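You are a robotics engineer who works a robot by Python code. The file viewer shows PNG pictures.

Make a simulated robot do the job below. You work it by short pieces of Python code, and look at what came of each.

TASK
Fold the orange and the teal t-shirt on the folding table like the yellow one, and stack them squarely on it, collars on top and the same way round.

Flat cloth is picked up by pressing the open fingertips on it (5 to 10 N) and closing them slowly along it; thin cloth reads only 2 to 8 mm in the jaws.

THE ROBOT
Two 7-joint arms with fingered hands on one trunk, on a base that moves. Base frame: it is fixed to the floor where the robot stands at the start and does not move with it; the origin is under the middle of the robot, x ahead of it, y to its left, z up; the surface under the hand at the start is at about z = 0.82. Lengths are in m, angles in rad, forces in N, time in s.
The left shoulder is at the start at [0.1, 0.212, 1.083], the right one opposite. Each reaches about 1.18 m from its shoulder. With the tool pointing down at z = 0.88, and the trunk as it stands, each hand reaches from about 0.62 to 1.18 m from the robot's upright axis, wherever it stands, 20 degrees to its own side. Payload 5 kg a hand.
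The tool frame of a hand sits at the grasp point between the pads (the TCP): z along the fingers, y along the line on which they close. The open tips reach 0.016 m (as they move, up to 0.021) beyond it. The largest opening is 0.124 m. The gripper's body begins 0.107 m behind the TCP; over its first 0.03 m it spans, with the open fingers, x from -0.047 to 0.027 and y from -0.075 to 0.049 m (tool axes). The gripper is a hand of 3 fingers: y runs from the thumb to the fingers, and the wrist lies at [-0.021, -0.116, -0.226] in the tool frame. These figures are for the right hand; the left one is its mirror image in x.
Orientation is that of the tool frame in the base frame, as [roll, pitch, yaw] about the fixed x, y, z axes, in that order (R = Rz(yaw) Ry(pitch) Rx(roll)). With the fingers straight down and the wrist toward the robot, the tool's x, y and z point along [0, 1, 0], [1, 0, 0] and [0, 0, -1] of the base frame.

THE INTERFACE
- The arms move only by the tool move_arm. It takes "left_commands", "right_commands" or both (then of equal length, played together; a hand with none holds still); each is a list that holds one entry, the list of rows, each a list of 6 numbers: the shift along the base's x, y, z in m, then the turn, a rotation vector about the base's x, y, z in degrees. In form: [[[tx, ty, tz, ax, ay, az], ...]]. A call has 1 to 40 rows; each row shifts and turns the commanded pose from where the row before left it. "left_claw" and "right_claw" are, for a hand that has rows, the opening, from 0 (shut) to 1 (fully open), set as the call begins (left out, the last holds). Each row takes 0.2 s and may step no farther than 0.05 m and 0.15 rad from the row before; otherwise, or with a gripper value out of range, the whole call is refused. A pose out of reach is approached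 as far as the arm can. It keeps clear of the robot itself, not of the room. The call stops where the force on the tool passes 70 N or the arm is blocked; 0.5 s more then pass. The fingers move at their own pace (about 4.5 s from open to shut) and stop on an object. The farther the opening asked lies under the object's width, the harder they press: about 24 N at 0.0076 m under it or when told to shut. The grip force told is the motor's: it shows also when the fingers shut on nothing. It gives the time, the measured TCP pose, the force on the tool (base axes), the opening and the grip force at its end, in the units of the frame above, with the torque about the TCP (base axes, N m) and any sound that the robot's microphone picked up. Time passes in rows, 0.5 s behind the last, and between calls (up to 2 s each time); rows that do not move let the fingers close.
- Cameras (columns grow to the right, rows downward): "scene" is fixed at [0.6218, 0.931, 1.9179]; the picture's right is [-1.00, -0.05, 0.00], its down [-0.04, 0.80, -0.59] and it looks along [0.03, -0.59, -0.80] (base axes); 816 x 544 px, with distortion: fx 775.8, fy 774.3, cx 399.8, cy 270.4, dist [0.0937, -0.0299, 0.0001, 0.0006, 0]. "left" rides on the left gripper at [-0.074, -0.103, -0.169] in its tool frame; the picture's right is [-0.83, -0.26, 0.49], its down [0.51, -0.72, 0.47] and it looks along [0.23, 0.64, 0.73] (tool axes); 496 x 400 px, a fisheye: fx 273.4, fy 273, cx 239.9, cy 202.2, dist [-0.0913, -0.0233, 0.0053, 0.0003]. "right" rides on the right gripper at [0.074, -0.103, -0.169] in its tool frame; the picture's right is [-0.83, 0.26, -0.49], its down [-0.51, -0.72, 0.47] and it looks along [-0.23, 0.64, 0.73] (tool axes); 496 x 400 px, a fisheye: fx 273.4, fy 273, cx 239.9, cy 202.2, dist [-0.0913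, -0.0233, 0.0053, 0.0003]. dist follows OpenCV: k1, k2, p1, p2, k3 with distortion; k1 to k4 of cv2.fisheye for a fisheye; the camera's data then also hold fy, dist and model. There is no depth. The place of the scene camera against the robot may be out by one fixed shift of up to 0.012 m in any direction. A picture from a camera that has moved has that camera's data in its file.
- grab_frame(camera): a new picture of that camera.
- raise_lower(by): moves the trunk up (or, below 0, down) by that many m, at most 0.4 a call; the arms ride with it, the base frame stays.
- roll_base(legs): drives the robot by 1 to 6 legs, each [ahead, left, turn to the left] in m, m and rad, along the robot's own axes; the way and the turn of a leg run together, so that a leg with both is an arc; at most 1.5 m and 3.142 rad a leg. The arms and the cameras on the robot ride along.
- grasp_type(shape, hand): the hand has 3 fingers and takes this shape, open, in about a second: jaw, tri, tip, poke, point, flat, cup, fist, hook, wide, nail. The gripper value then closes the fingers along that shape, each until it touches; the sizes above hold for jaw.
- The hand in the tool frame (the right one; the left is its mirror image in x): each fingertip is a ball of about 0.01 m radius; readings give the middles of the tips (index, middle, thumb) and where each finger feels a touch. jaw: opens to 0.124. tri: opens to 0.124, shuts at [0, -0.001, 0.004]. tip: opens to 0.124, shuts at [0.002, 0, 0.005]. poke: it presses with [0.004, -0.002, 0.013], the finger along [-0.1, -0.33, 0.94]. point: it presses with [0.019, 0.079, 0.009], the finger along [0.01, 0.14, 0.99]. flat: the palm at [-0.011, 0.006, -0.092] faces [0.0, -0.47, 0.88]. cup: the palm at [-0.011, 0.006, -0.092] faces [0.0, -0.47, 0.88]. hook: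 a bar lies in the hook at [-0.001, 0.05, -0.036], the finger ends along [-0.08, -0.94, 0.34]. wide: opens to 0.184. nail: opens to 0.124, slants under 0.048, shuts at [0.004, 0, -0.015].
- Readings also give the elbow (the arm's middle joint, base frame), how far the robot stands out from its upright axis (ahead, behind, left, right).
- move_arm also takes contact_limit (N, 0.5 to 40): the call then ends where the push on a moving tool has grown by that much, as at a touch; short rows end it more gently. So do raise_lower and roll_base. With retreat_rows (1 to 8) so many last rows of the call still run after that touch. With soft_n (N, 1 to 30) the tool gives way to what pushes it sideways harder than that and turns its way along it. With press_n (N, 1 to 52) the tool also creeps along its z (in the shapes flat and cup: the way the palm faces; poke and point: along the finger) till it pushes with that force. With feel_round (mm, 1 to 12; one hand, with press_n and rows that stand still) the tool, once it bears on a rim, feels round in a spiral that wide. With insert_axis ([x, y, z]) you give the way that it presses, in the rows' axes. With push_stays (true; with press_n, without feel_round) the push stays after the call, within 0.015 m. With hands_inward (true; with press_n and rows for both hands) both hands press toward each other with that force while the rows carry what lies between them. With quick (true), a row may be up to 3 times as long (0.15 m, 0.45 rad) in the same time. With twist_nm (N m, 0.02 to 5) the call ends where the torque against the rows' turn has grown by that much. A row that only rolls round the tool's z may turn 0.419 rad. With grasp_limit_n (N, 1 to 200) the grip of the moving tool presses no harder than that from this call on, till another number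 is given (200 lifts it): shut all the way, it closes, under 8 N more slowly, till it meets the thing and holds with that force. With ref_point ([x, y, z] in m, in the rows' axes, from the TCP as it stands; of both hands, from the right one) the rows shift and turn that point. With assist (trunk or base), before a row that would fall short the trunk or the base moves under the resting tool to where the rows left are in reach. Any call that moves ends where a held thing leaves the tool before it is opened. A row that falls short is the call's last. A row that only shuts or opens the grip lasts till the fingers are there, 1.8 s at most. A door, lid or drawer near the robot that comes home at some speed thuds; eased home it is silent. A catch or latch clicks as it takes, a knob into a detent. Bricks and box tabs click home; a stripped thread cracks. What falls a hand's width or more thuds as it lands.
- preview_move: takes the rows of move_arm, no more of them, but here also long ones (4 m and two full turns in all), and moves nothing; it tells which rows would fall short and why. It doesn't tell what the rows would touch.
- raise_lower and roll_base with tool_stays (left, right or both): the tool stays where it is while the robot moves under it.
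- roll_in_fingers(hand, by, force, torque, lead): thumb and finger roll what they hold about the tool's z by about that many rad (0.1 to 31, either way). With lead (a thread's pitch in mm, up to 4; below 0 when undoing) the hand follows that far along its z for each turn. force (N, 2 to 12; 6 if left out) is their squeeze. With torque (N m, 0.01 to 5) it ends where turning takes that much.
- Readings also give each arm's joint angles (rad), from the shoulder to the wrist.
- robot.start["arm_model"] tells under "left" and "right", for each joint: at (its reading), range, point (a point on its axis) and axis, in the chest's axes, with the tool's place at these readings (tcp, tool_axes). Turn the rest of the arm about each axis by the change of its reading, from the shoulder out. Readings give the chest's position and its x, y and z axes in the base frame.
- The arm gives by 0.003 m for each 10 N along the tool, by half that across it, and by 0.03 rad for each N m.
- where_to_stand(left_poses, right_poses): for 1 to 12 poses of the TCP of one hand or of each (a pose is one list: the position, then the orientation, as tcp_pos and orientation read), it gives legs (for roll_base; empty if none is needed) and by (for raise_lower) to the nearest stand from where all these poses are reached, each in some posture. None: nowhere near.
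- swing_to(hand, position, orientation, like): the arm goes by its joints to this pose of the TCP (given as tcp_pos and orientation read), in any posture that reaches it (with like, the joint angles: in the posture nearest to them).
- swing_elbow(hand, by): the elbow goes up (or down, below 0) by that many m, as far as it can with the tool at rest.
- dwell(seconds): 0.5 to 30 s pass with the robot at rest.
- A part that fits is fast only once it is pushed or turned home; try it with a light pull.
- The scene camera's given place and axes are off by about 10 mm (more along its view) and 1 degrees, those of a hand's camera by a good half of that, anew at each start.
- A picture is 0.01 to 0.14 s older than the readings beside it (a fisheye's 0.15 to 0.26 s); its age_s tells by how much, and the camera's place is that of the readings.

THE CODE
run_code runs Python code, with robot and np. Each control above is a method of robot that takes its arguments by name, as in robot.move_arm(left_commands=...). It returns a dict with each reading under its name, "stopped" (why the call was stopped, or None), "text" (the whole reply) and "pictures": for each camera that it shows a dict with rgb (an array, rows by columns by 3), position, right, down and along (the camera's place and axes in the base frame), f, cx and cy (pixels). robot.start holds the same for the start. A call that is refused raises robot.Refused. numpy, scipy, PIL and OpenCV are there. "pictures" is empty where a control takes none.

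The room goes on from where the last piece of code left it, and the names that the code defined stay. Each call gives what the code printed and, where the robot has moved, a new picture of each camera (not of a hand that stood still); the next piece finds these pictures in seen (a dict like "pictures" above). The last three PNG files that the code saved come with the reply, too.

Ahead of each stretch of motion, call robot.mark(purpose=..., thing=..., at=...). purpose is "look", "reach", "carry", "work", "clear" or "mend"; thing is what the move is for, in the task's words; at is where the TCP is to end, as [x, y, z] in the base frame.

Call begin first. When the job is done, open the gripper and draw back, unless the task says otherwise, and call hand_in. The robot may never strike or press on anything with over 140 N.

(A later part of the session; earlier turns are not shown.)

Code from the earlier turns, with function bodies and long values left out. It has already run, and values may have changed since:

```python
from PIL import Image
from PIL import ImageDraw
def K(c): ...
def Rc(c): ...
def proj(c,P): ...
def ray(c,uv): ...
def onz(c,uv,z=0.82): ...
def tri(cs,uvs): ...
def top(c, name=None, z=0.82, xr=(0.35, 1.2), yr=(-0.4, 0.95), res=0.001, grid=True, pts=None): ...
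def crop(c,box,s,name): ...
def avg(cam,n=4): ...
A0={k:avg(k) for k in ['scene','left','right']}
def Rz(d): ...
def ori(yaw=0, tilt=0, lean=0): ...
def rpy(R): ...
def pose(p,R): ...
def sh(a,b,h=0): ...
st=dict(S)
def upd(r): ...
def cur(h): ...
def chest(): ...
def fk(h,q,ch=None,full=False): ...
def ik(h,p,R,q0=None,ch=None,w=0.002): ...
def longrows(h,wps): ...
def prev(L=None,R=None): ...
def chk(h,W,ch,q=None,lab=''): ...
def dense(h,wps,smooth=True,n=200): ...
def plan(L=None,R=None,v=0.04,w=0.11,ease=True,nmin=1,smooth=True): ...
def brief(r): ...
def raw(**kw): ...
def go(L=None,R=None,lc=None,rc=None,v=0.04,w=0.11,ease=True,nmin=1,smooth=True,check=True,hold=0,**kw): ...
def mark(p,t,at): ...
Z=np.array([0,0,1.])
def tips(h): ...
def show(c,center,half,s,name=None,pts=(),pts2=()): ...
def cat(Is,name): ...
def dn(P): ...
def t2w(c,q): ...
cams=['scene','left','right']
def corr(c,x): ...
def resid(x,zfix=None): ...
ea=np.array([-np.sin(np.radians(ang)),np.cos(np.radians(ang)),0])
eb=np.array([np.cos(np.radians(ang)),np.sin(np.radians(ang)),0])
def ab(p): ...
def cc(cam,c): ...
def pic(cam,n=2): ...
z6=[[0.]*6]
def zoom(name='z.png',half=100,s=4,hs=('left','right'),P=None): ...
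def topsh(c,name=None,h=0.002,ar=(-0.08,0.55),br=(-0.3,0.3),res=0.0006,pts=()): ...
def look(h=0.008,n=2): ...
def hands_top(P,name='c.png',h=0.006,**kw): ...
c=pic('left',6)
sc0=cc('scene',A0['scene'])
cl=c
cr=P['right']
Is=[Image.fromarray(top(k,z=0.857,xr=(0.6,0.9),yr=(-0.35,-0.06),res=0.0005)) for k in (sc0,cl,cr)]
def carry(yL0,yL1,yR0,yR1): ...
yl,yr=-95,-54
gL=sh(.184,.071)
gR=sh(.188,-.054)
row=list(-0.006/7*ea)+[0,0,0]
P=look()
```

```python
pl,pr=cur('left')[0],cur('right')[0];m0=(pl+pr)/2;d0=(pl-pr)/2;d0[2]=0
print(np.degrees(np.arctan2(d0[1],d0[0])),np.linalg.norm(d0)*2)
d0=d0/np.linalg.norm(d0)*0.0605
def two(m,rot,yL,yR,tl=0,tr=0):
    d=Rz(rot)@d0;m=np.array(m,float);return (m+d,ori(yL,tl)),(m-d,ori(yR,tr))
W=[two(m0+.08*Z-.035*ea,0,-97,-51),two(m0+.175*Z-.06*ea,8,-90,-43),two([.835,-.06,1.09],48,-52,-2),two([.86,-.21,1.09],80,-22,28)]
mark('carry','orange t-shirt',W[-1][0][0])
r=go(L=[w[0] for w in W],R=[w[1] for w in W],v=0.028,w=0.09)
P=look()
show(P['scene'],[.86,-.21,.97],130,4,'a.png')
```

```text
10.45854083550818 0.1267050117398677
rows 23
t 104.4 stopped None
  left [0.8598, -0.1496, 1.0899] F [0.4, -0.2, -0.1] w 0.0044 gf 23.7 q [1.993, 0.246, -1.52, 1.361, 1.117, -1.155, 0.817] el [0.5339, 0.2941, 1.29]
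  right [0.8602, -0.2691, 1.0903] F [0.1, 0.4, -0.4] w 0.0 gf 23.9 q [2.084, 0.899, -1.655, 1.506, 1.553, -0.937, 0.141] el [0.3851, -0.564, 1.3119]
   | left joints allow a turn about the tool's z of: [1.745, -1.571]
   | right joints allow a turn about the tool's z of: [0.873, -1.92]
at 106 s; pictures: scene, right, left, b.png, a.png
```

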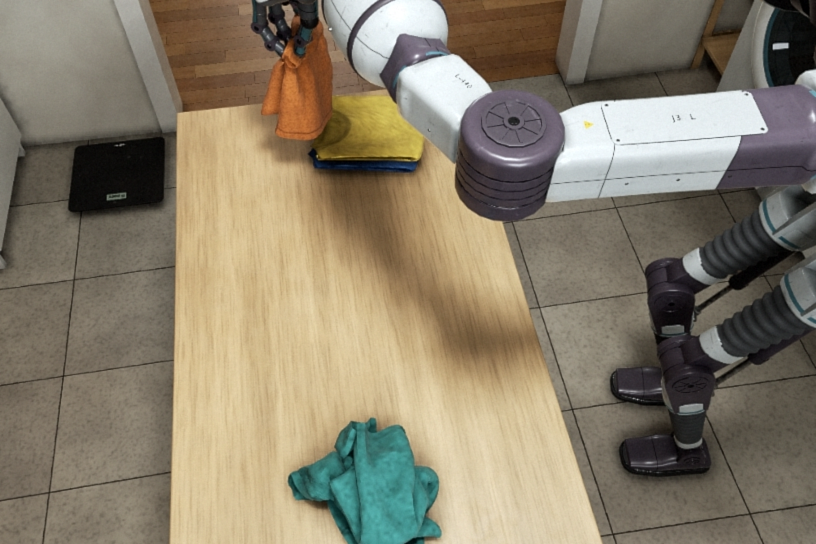

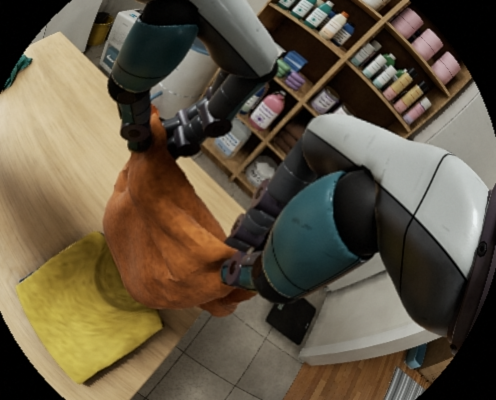

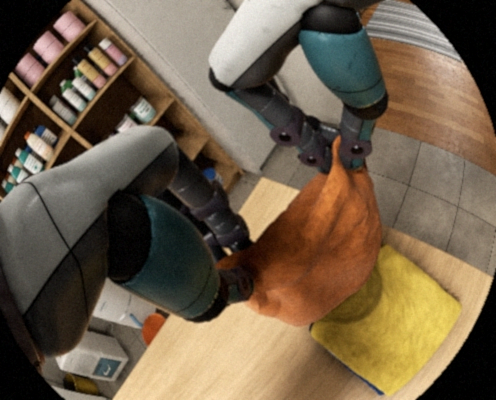

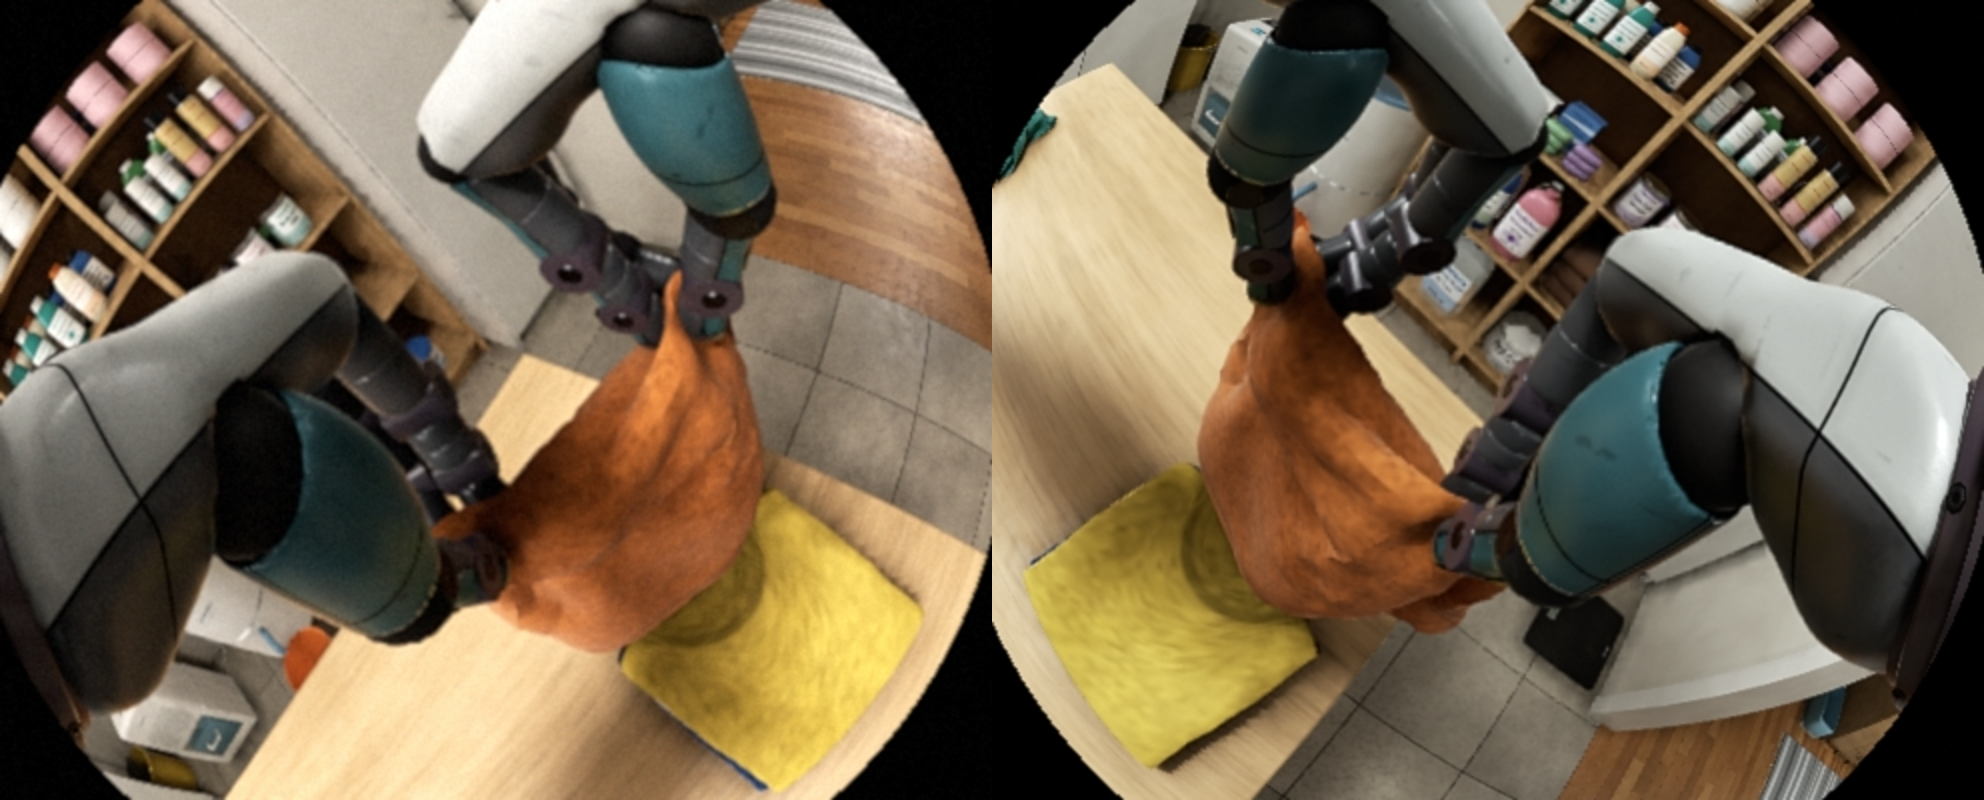

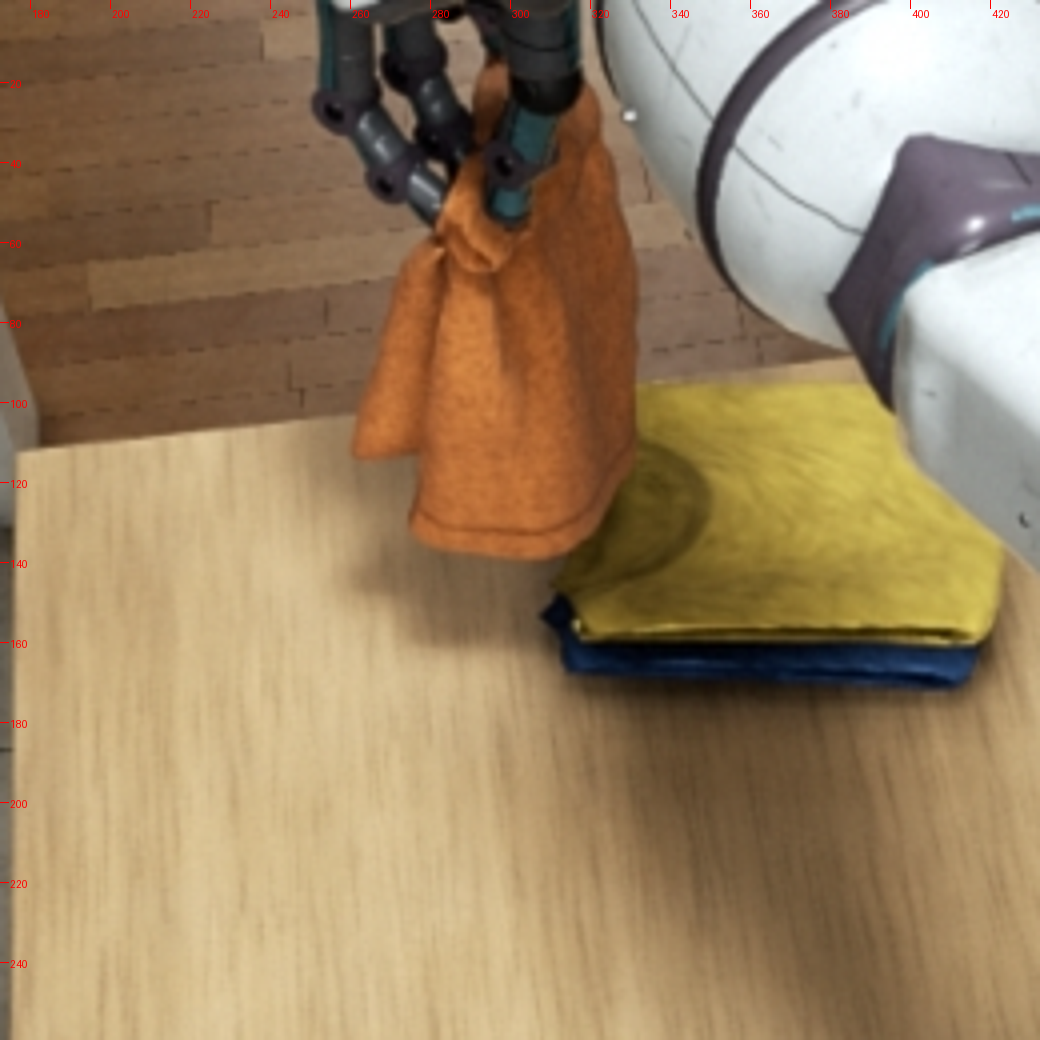

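```python
c=P['scene']
def ony(c,uv,y):
    d=ray(c,uv)[0];return c['position']+d*(y-c['position'][1])/d[1]
for uv in ((276,134),(300,139),(318,134),(331,114),(261,113)):
    print(uv,[ony(c,uv,y).round(3) for y in (-.13,-.15,-.2)])
cat([show(P[h],[.85,-.21,.95],130,3) for h in('left','right')],'b.png')
```

```text
(276, 134) [array([ 0.91 , -0.13 ,  0.905]), array([ 0.915, -0.15 ,  0.886]), array([ 0.929, -0.2  ,  0.838])]
(300, 139) [array([ 0.866, -0.13 ,  0.894]), array([ 0.871, -0.15 ,  0.874]), array([ 0.882, -0.2  ,  0.826])]
(318, 134) [array([ 0.83 , -0.13 ,  0.908]), array([ 0.834, -0.15 ,  0.889]), array([ 0.844, -0.2  ,  0.84 ])]
(331, 114) [array([ 0.802, -0.13 ,  0.958]), array([ 0.805, -0.15 ,  0.94 ]), array([ 0.813, -0.2  ,  0.894])]
(261, 113) [array([ 0.93 , -0.13 ,  0.956]), array([ 0.936, -0.15 ,  0.938]), array([ 0.95 , -0.2  ,  0.892])]
at 106 s; pictures: b.png
```

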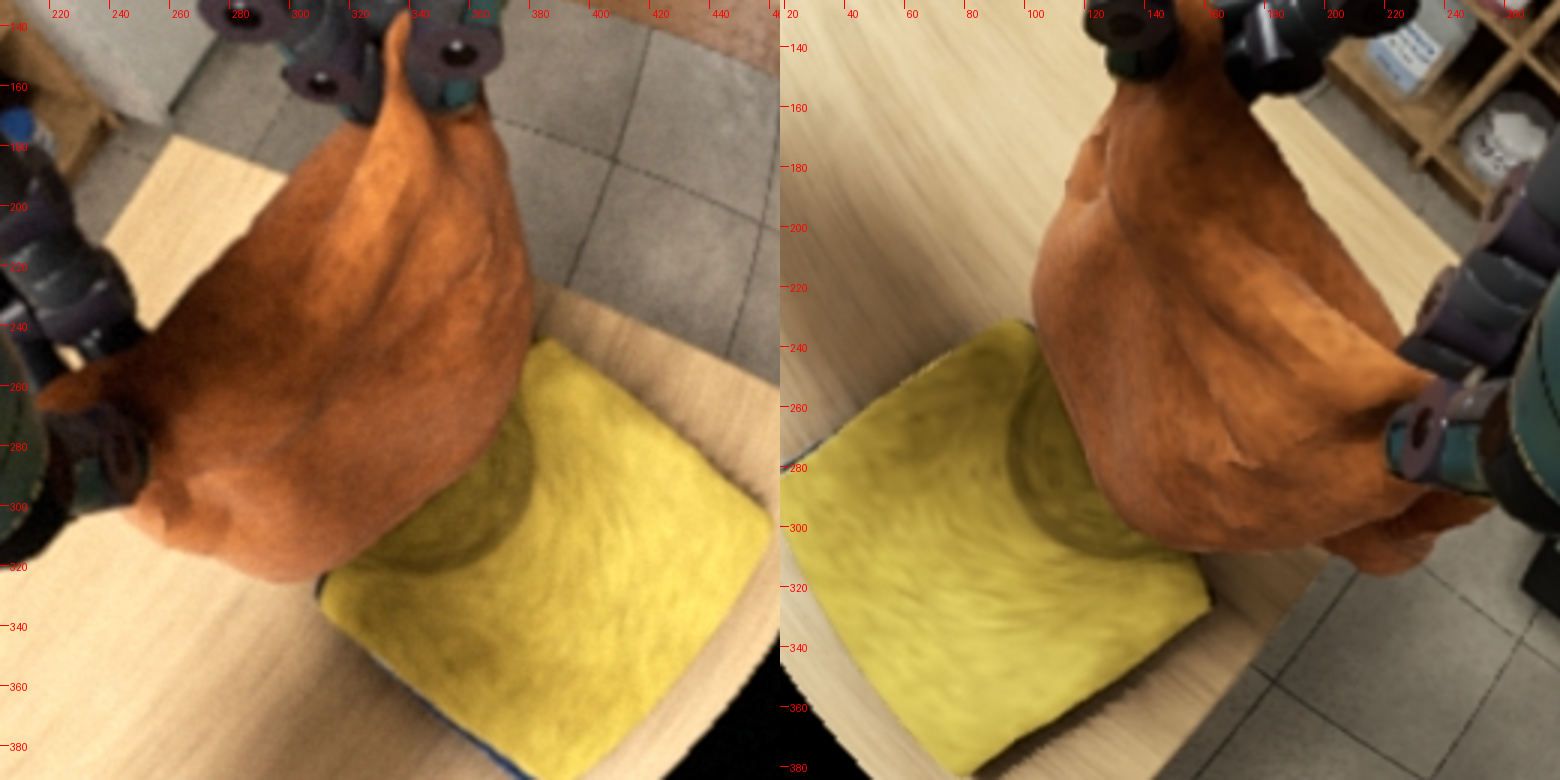

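```python
P={k:pic(k,4) for k in cams}
def topxy(c,z,xr,yr,res,pts=()):
    I=Image.fromarray(top(c,z=z,xr=xr,yr=yr,res=res));D=ImageDraw.Draw(I,'RGBA')
    for x in np.arange(np.ceil(xr[0]*20)/20,xr[1],.05): D.line([(0,(xr[1]-x)/res),(I.width,(xr[1]-x)/res)],fill=(255,255,255,70));D.text((2,(xr[1]-x)/res),'%.2f'%x,fill='red')
    for y in np.arange(np.ceil(yr[0]*20)/20,yr[1],.05): D.line([((yr[1]-y)/res,0),((yr[1]-y)/res,I.height)],fill=(255,255,255,70));D.text(((yr[1]-y)/res+2,2),'%.2f'%y,fill='red')
    for p in pts:
        q=(yr[1]-p[1])/res;r_=(xr[1]-p[0])/res;D.ellipse([q-4,r_-4,q+4,r_+4],outline=(0,0,255,255),width=2)
    return I
cat([topxy(P[k],.89,(.72,1.05),(-.38,-.05),.00055,[cur('left')[0],cur('right')[0]]) for k in cams],'a.png')
show(P['scene'],[.86,-.17,.98],75,8,'b.png')
for k in cams: print(P[k]['position'].round(3))
```

```text
[0.625 0.937 1.933]
[ 0.745 -0.181  1.256]
[ 0.733 -0.256  1.258]
at 106 s; pictures: a.png, b.png
```

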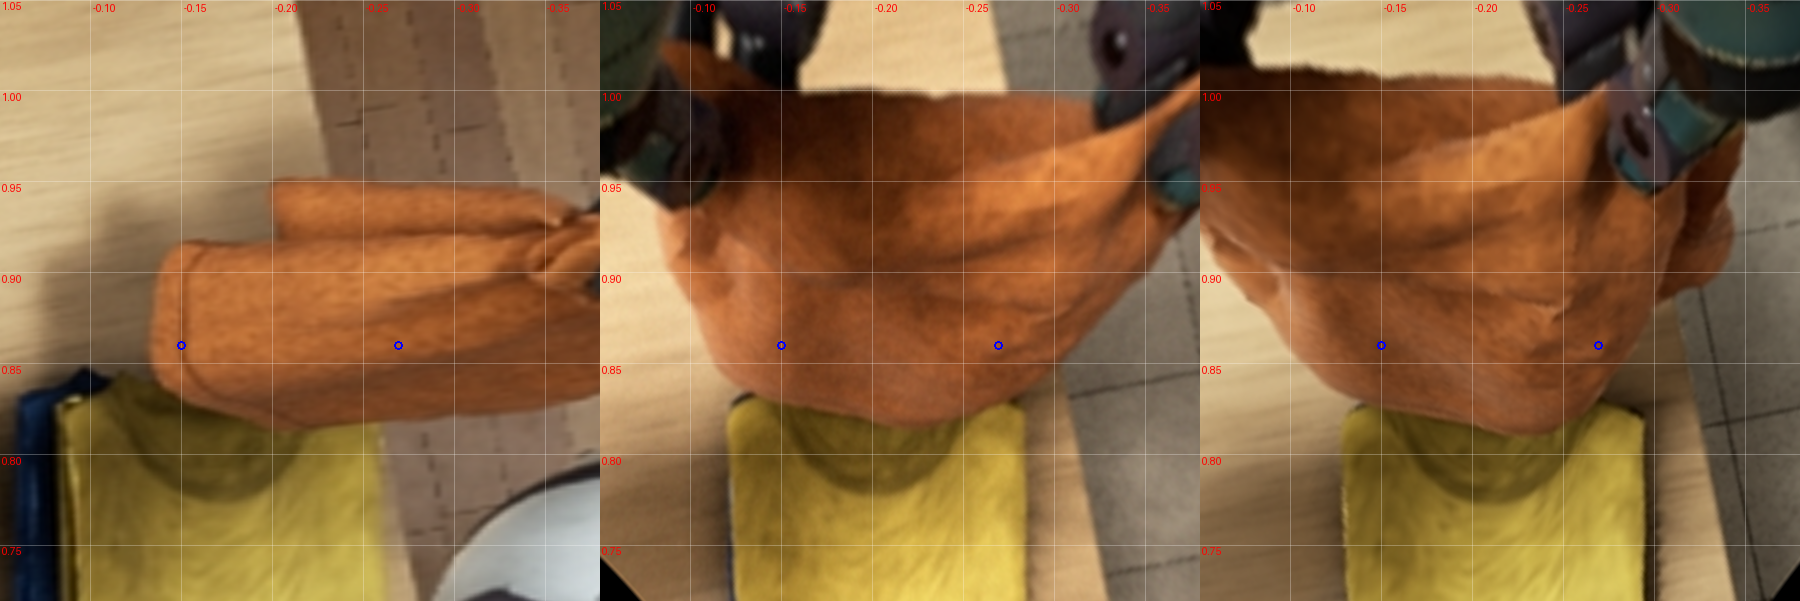

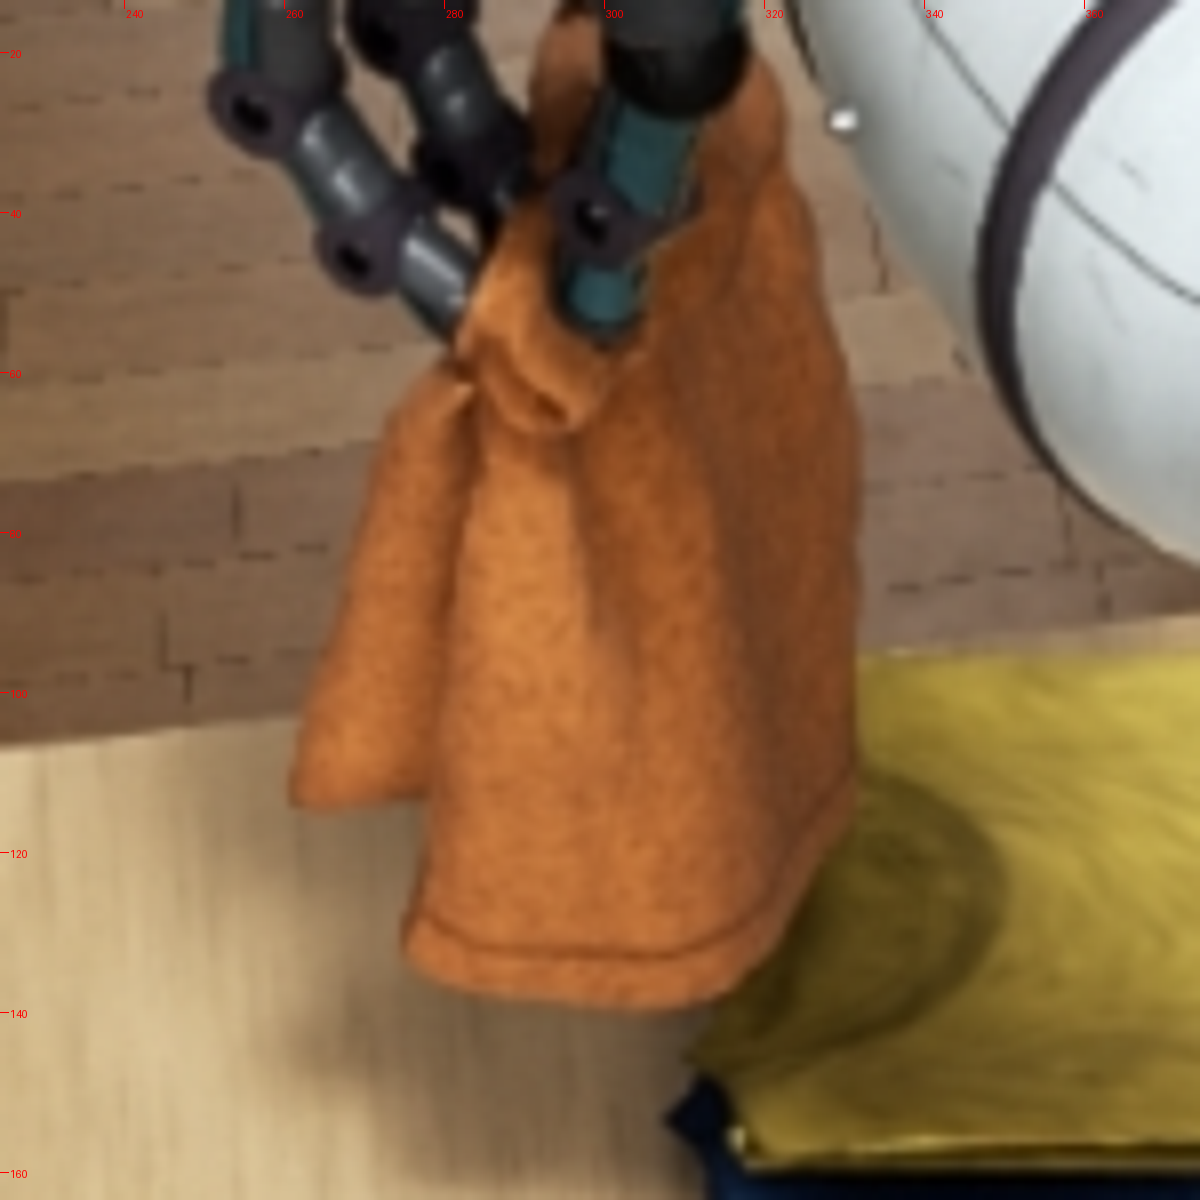

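```python
d0=d0/np.linalg.norm(d0)*0.062
ym=-.210
W=[two([.883,ym,1.068],80.5,-20,26),two([.86,ym,1.05],80.5,-20,26),two([.80,ym,1.032],80.5,-20,26,2,2),two([.735,ym,.995],80.5,-20,26,4,4),two([.685,ym,.94],80.5,-20,26,5,5),two([.662,ym,.90],80.5,-20,26,5,5)]
mark('carry','orange t-shirt',W[-1][0][0])
r=go(L=[w[0] for w in W],R=[w[1] for w in W],v=0.02)
def lookS(z=.875):
    P={k:pic(k,3) for k in cams}
    cat([topxy(P[k],z,(.58,.95),(-.36,-.04),.00055,[cur('left')[0],cur('right')[0]]) for k in cams],'a.png')
    show(P['scene'],[.74,-.21,.87],80,7,'c.png')
    cat([Image.fromarray(P[k]['rgb']).resize((992,800),Image.BICUBIC) for k in('left','right')],'b.png');return P
P=lookS()
```

```text
rows 18
t 109.9 stopped None
  left [0.6606, -0.1482, 0.8999] F [0.4, -0.4, 0.0] w 0.0042 gf 24.1 q [1.77, 0.374, -1.705, 1.916, 0.597, -1.251, 1.393] el [0.509, 0.3531, 1.1809]
  right [0.6628, -0.2721, 0.9003] F [0.3, 0.2, 0.3] w 0.0 gf 24.1 q [1.831, 1.229, -1.782, 2.065, 0.887, -0.653, 0.698] el [0.2511, -0.6511, 1.245]
   | left joints allow a turn about the tool's z of: [4.014, -1.745]
   | right joints allow a turn about the tool's z of: [2.443, -3.491]
at 110 s; pictures: scene, right, left, a.png, c.png, b.png
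```

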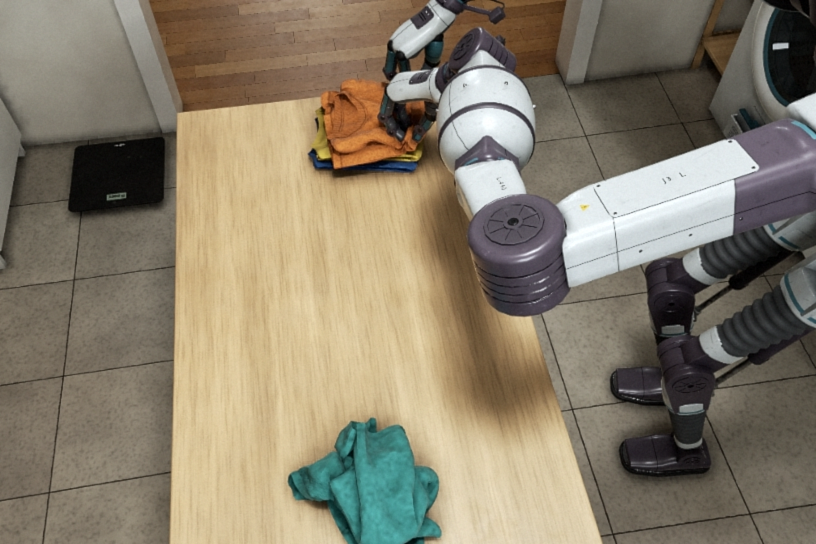

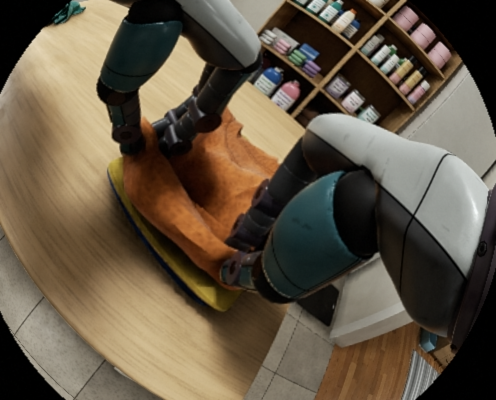

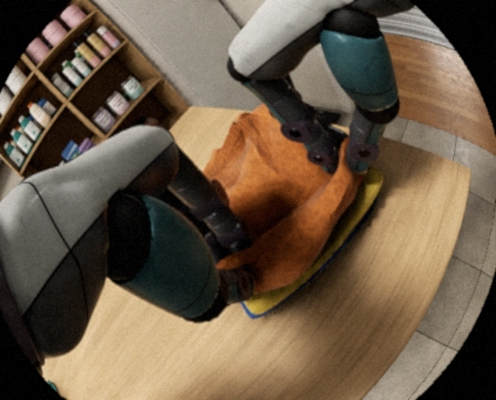

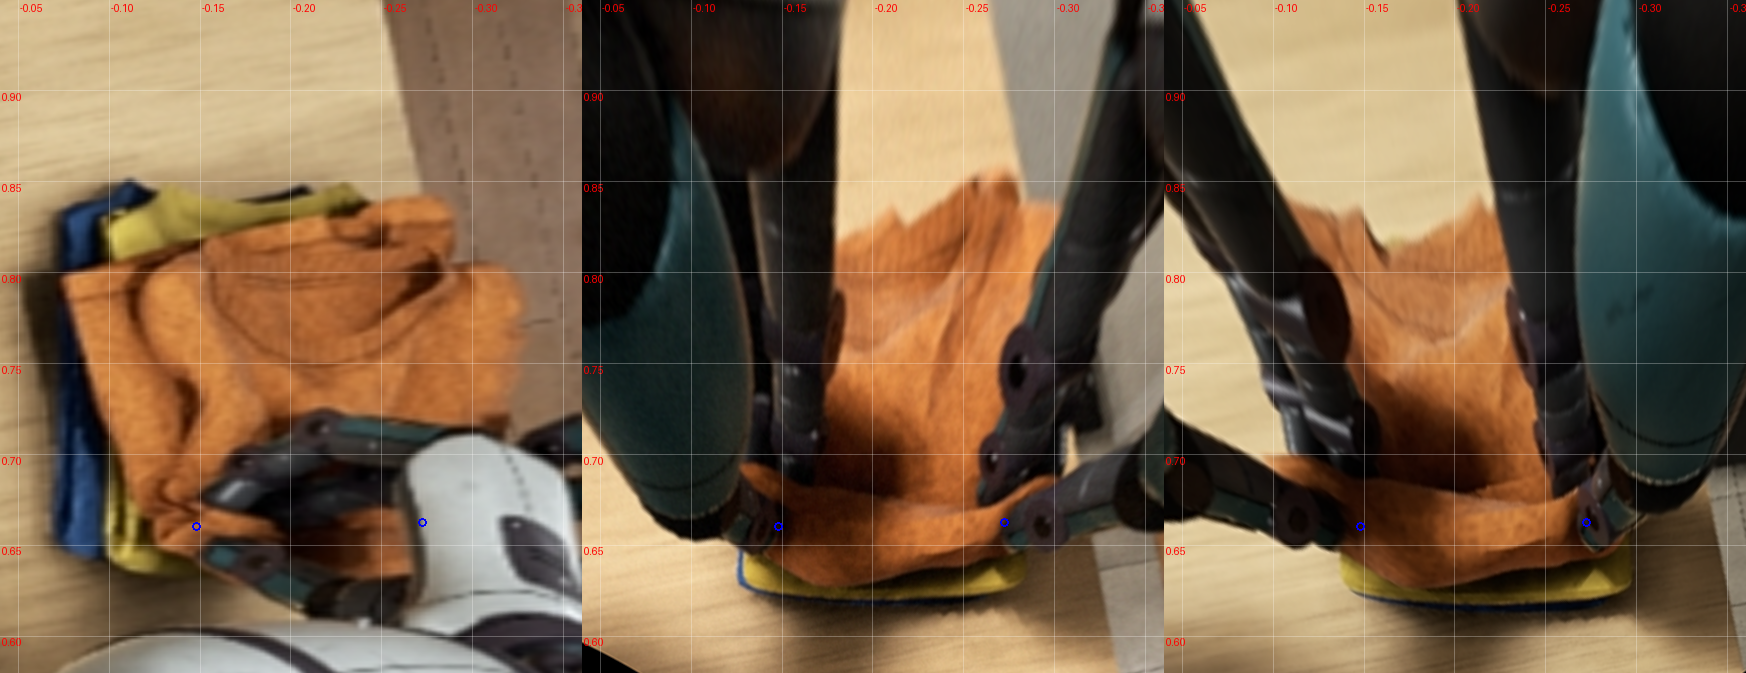

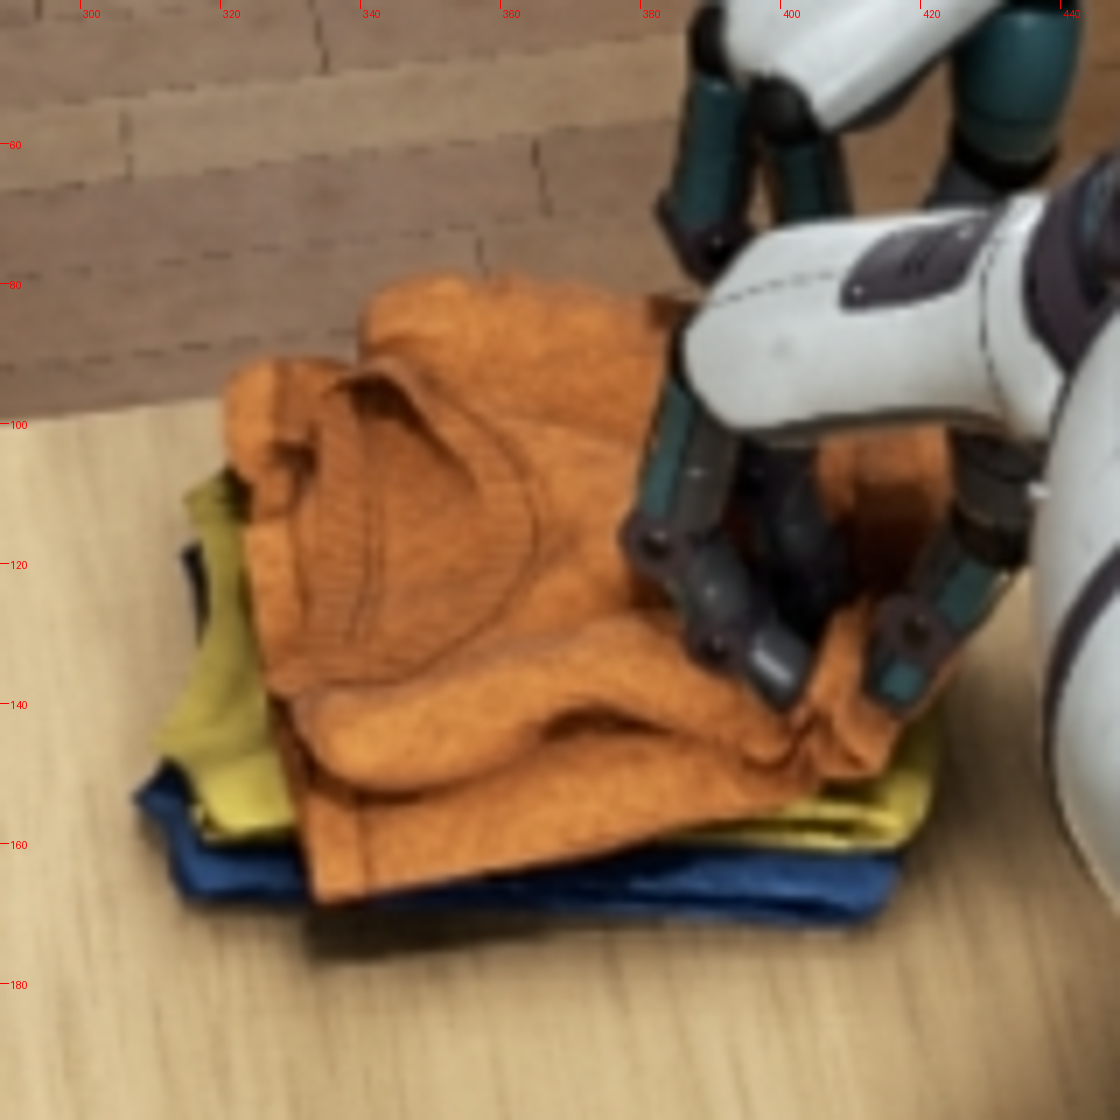

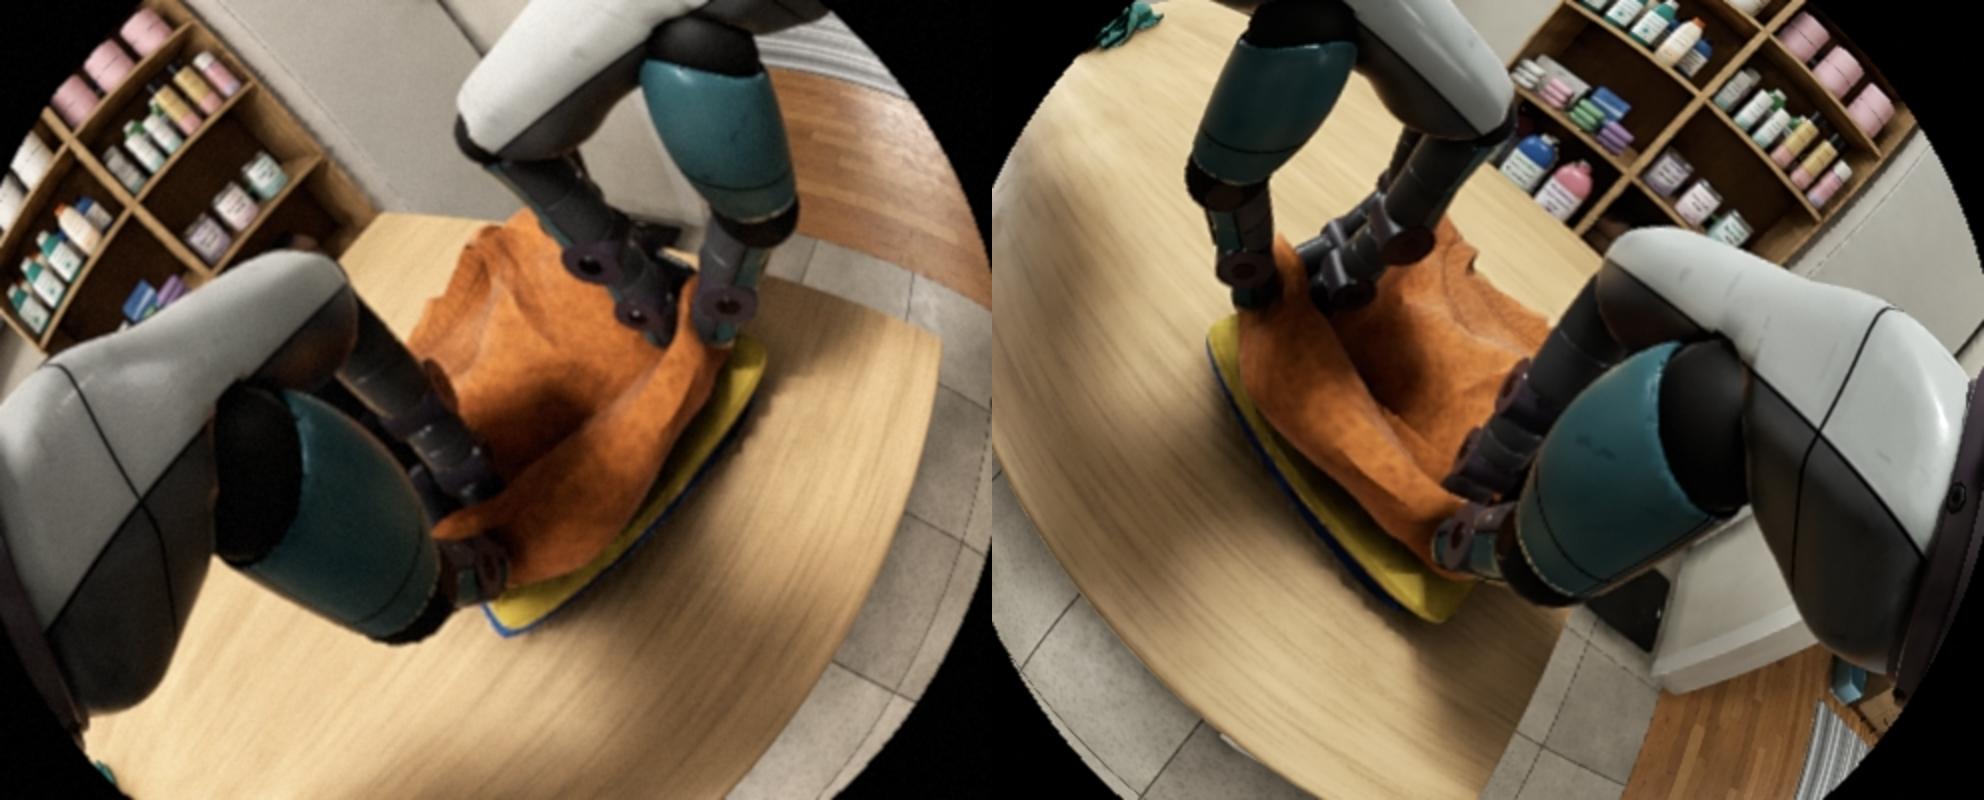

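```python
W=[two([.662,-.208,.887],79,-20,26,3,3)]
mark('carry','orange t-shirt',W[0][0][0])
r=go(L=[w[0] for w in W],R=[w[1] for w in W],v=0.01)
mark('clear','orange t-shirt',[.66,.05,1.03])
pl,Rl=cur('left');pr,Rr_=cur('right')
r=go(L=[(pl+[-.006,.006,0],Rl)],R=[(pr+[-.006,-.006,0],Rr_)],lc=.3,rc=.3,nmin=6,ease=False)
r=go(L=[(pl+[-.012,.012,.04],Rl),(np.array([.66,-.06,1.0]),ori(-20)),(np.array([.70,.08,1.03]),ori(-30))],R=[(pr+[-.012,-.012,.04],Rr_),(np.array([.68,-.31,.99]),ori(15)),(np.array([.76,-.36,1.03]),ori(5))])
P=lookS()
```

```text
rows 2
t 110.9 stopped None
  left [0.662, -0.1467, 0.8886] F [0.2, -1.3, 3.3] w 0.0042 gf 23.7 q [1.752, 0.375, -1.705, 1.897, 0.602, -1.234, 1.381] el [0.5071, 0.3541, 1.174]
  right [0.661, -0.27, 0.8881] F [-0.1, 0.4, 2.8] w 0.0 gf 23.8 q [1.822, 1.206, -1.787, 2.047, 0.902, -0.675, 0.691] el [0.261, -0.6459, 1.2421]
   | left joints allow a turn about the tool's z of: [3.84, -1.92]
   | right joints allow a turn about the tool's z of: [2.443, -3.491]
rows 6
t 112.7 stopped None
  left [0.6572, -0.1402, 0.8874] F [0.2, -0.2, 0.1] w 0.0335 gf 3.2 q [1.751, 0.389, -1.705, 1.918, 0.595, -1.239, 1.386] el [0.5041, 0.361, 1.173]
  right [0.6554, -0.2768, 0.887] F [0.2, 0.0, 0.2] w 0.04 gf 0.1 q [1.819, 1.225, -1.787, 2.058, 0.902, -0.67, 0.679] el [0.252, -0.6498, 1.242]
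   | left joints allow a turn about the tool's z of: [4.014, -1.92]
   | right joints allow a turn about the tool's z of: [2.443, -3.491]
rows 10
t 115.6 stopped None
  left [0.6991, 0.0808, 1.0293] F [0.3, -0.2, 0.0] w 0.0374 gf 0.1 q [1.957, 0.852, -1.599, 2.014, 1.117, -1.037, 0.759] el [0.404, 0.5481, 1.2721]
  right [0.7597, -0.3596, 1.0301] F [-0.1, 0.2, 0.1] w 0.04 gf 0.0 q [2.032, 1.171, -1.688, 1.847, 1.161, -0.977, 0.726] el [0.28, -0.6391, 1.287]
   | left joints allow a turn about the tool's z of: [3.491, -2.269]
   | right joints allow a turn about the tool's z of: [2.443, -3.316]
at 116 s; pictures: scene, right, left, a.png, c.png, b.png
```

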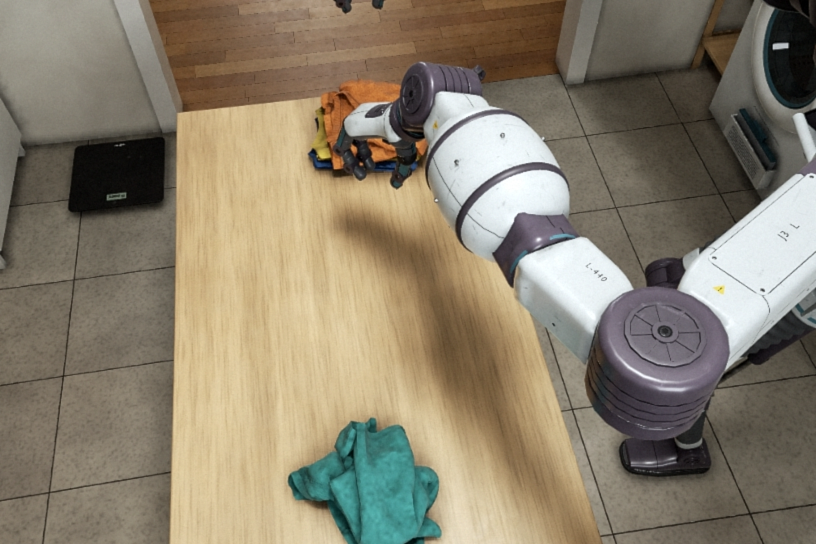

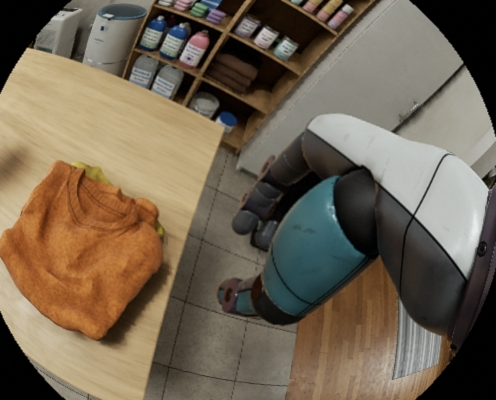

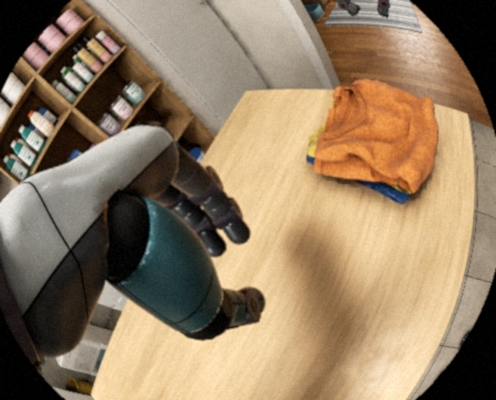

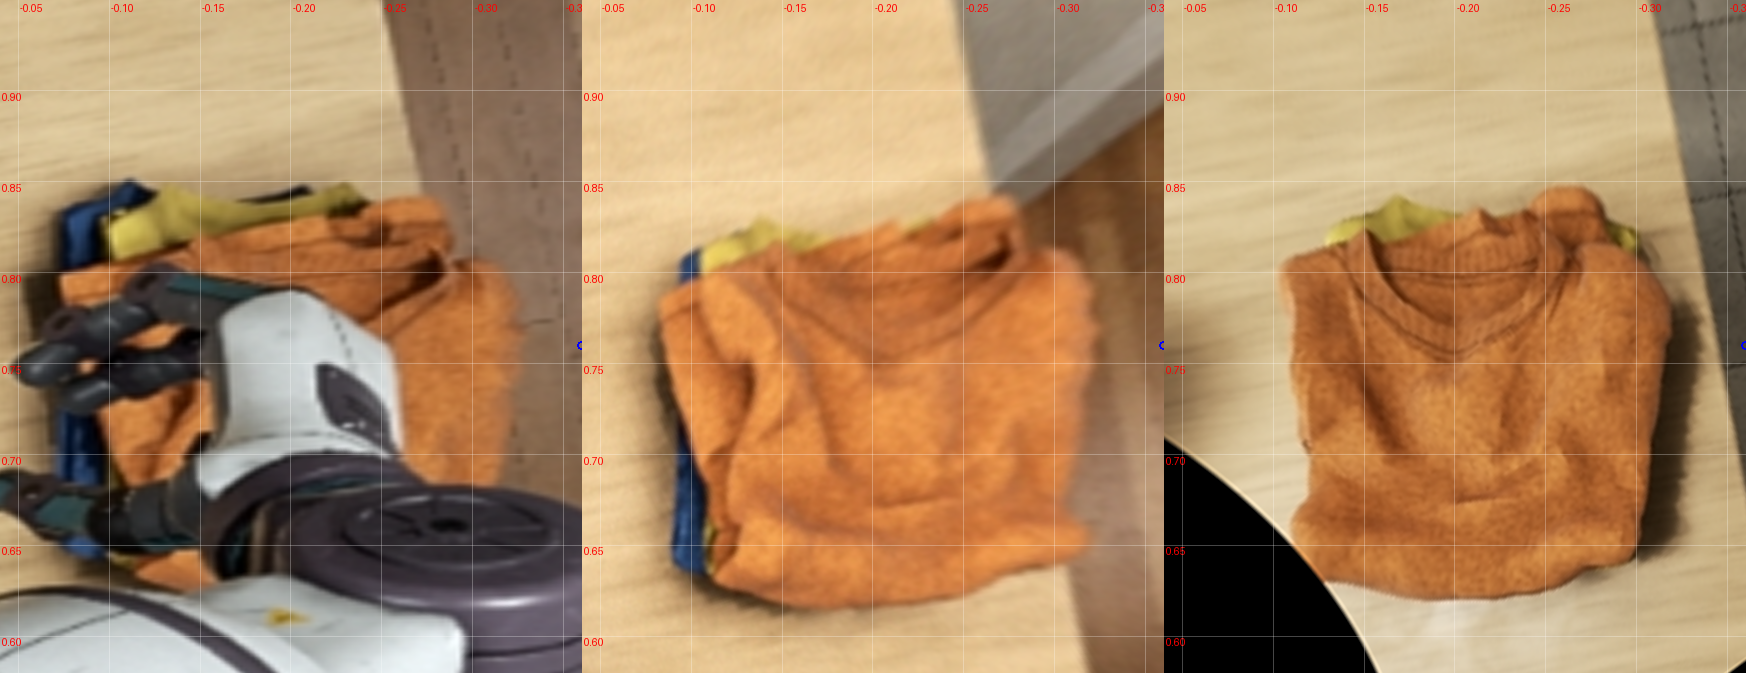

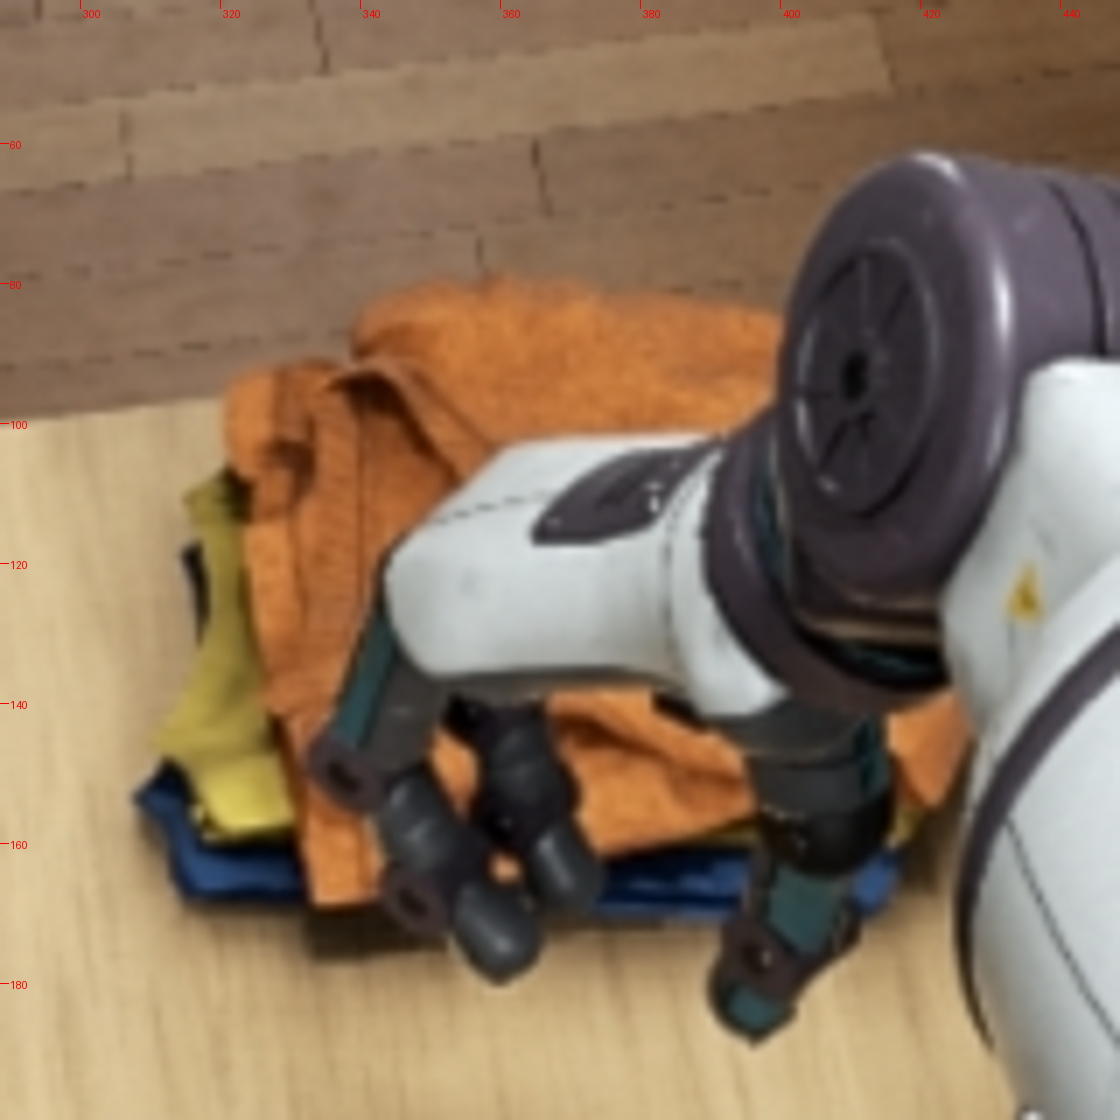

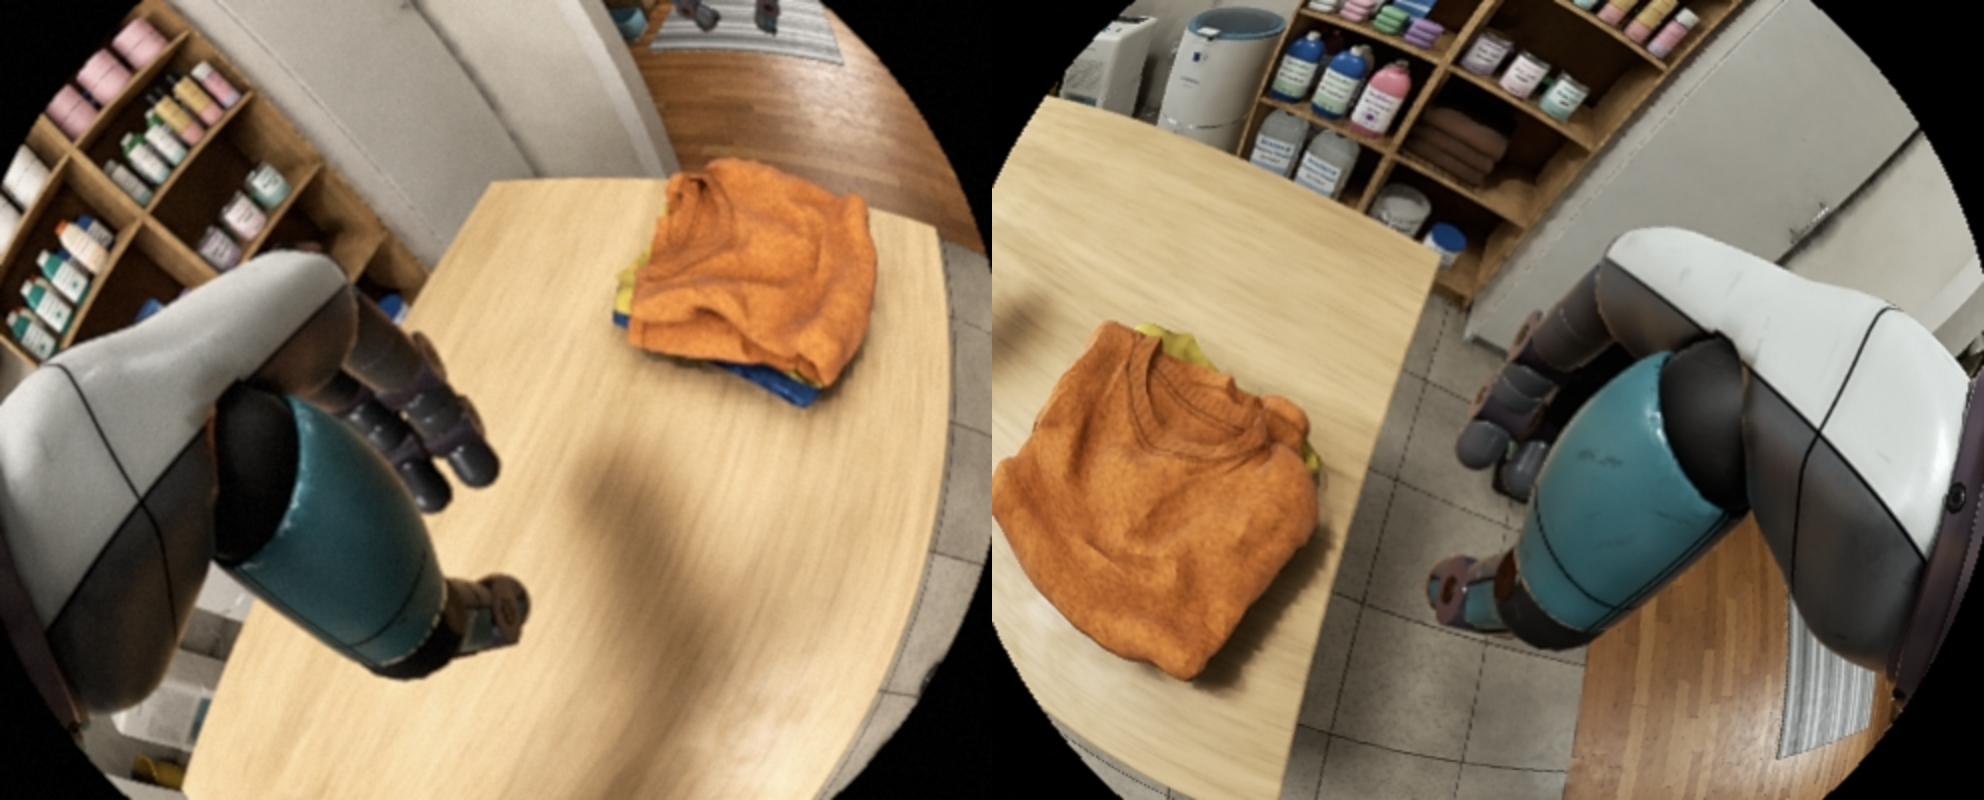

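```python
P={k:pic(k,5) for k in cams}
cat([show(P['left'],[.73,-.2,.87],80,6),show(P['right'],[.73,-.21,.87],100,5)],'a.png')
for k in cams: print(P[k]['position'].round(3))
```

```text
[0.625 0.937 1.933]
[0.583 0.066 1.196]
[ 0.647 -0.298  1.198]
at 116 s; pictures: a.png
```

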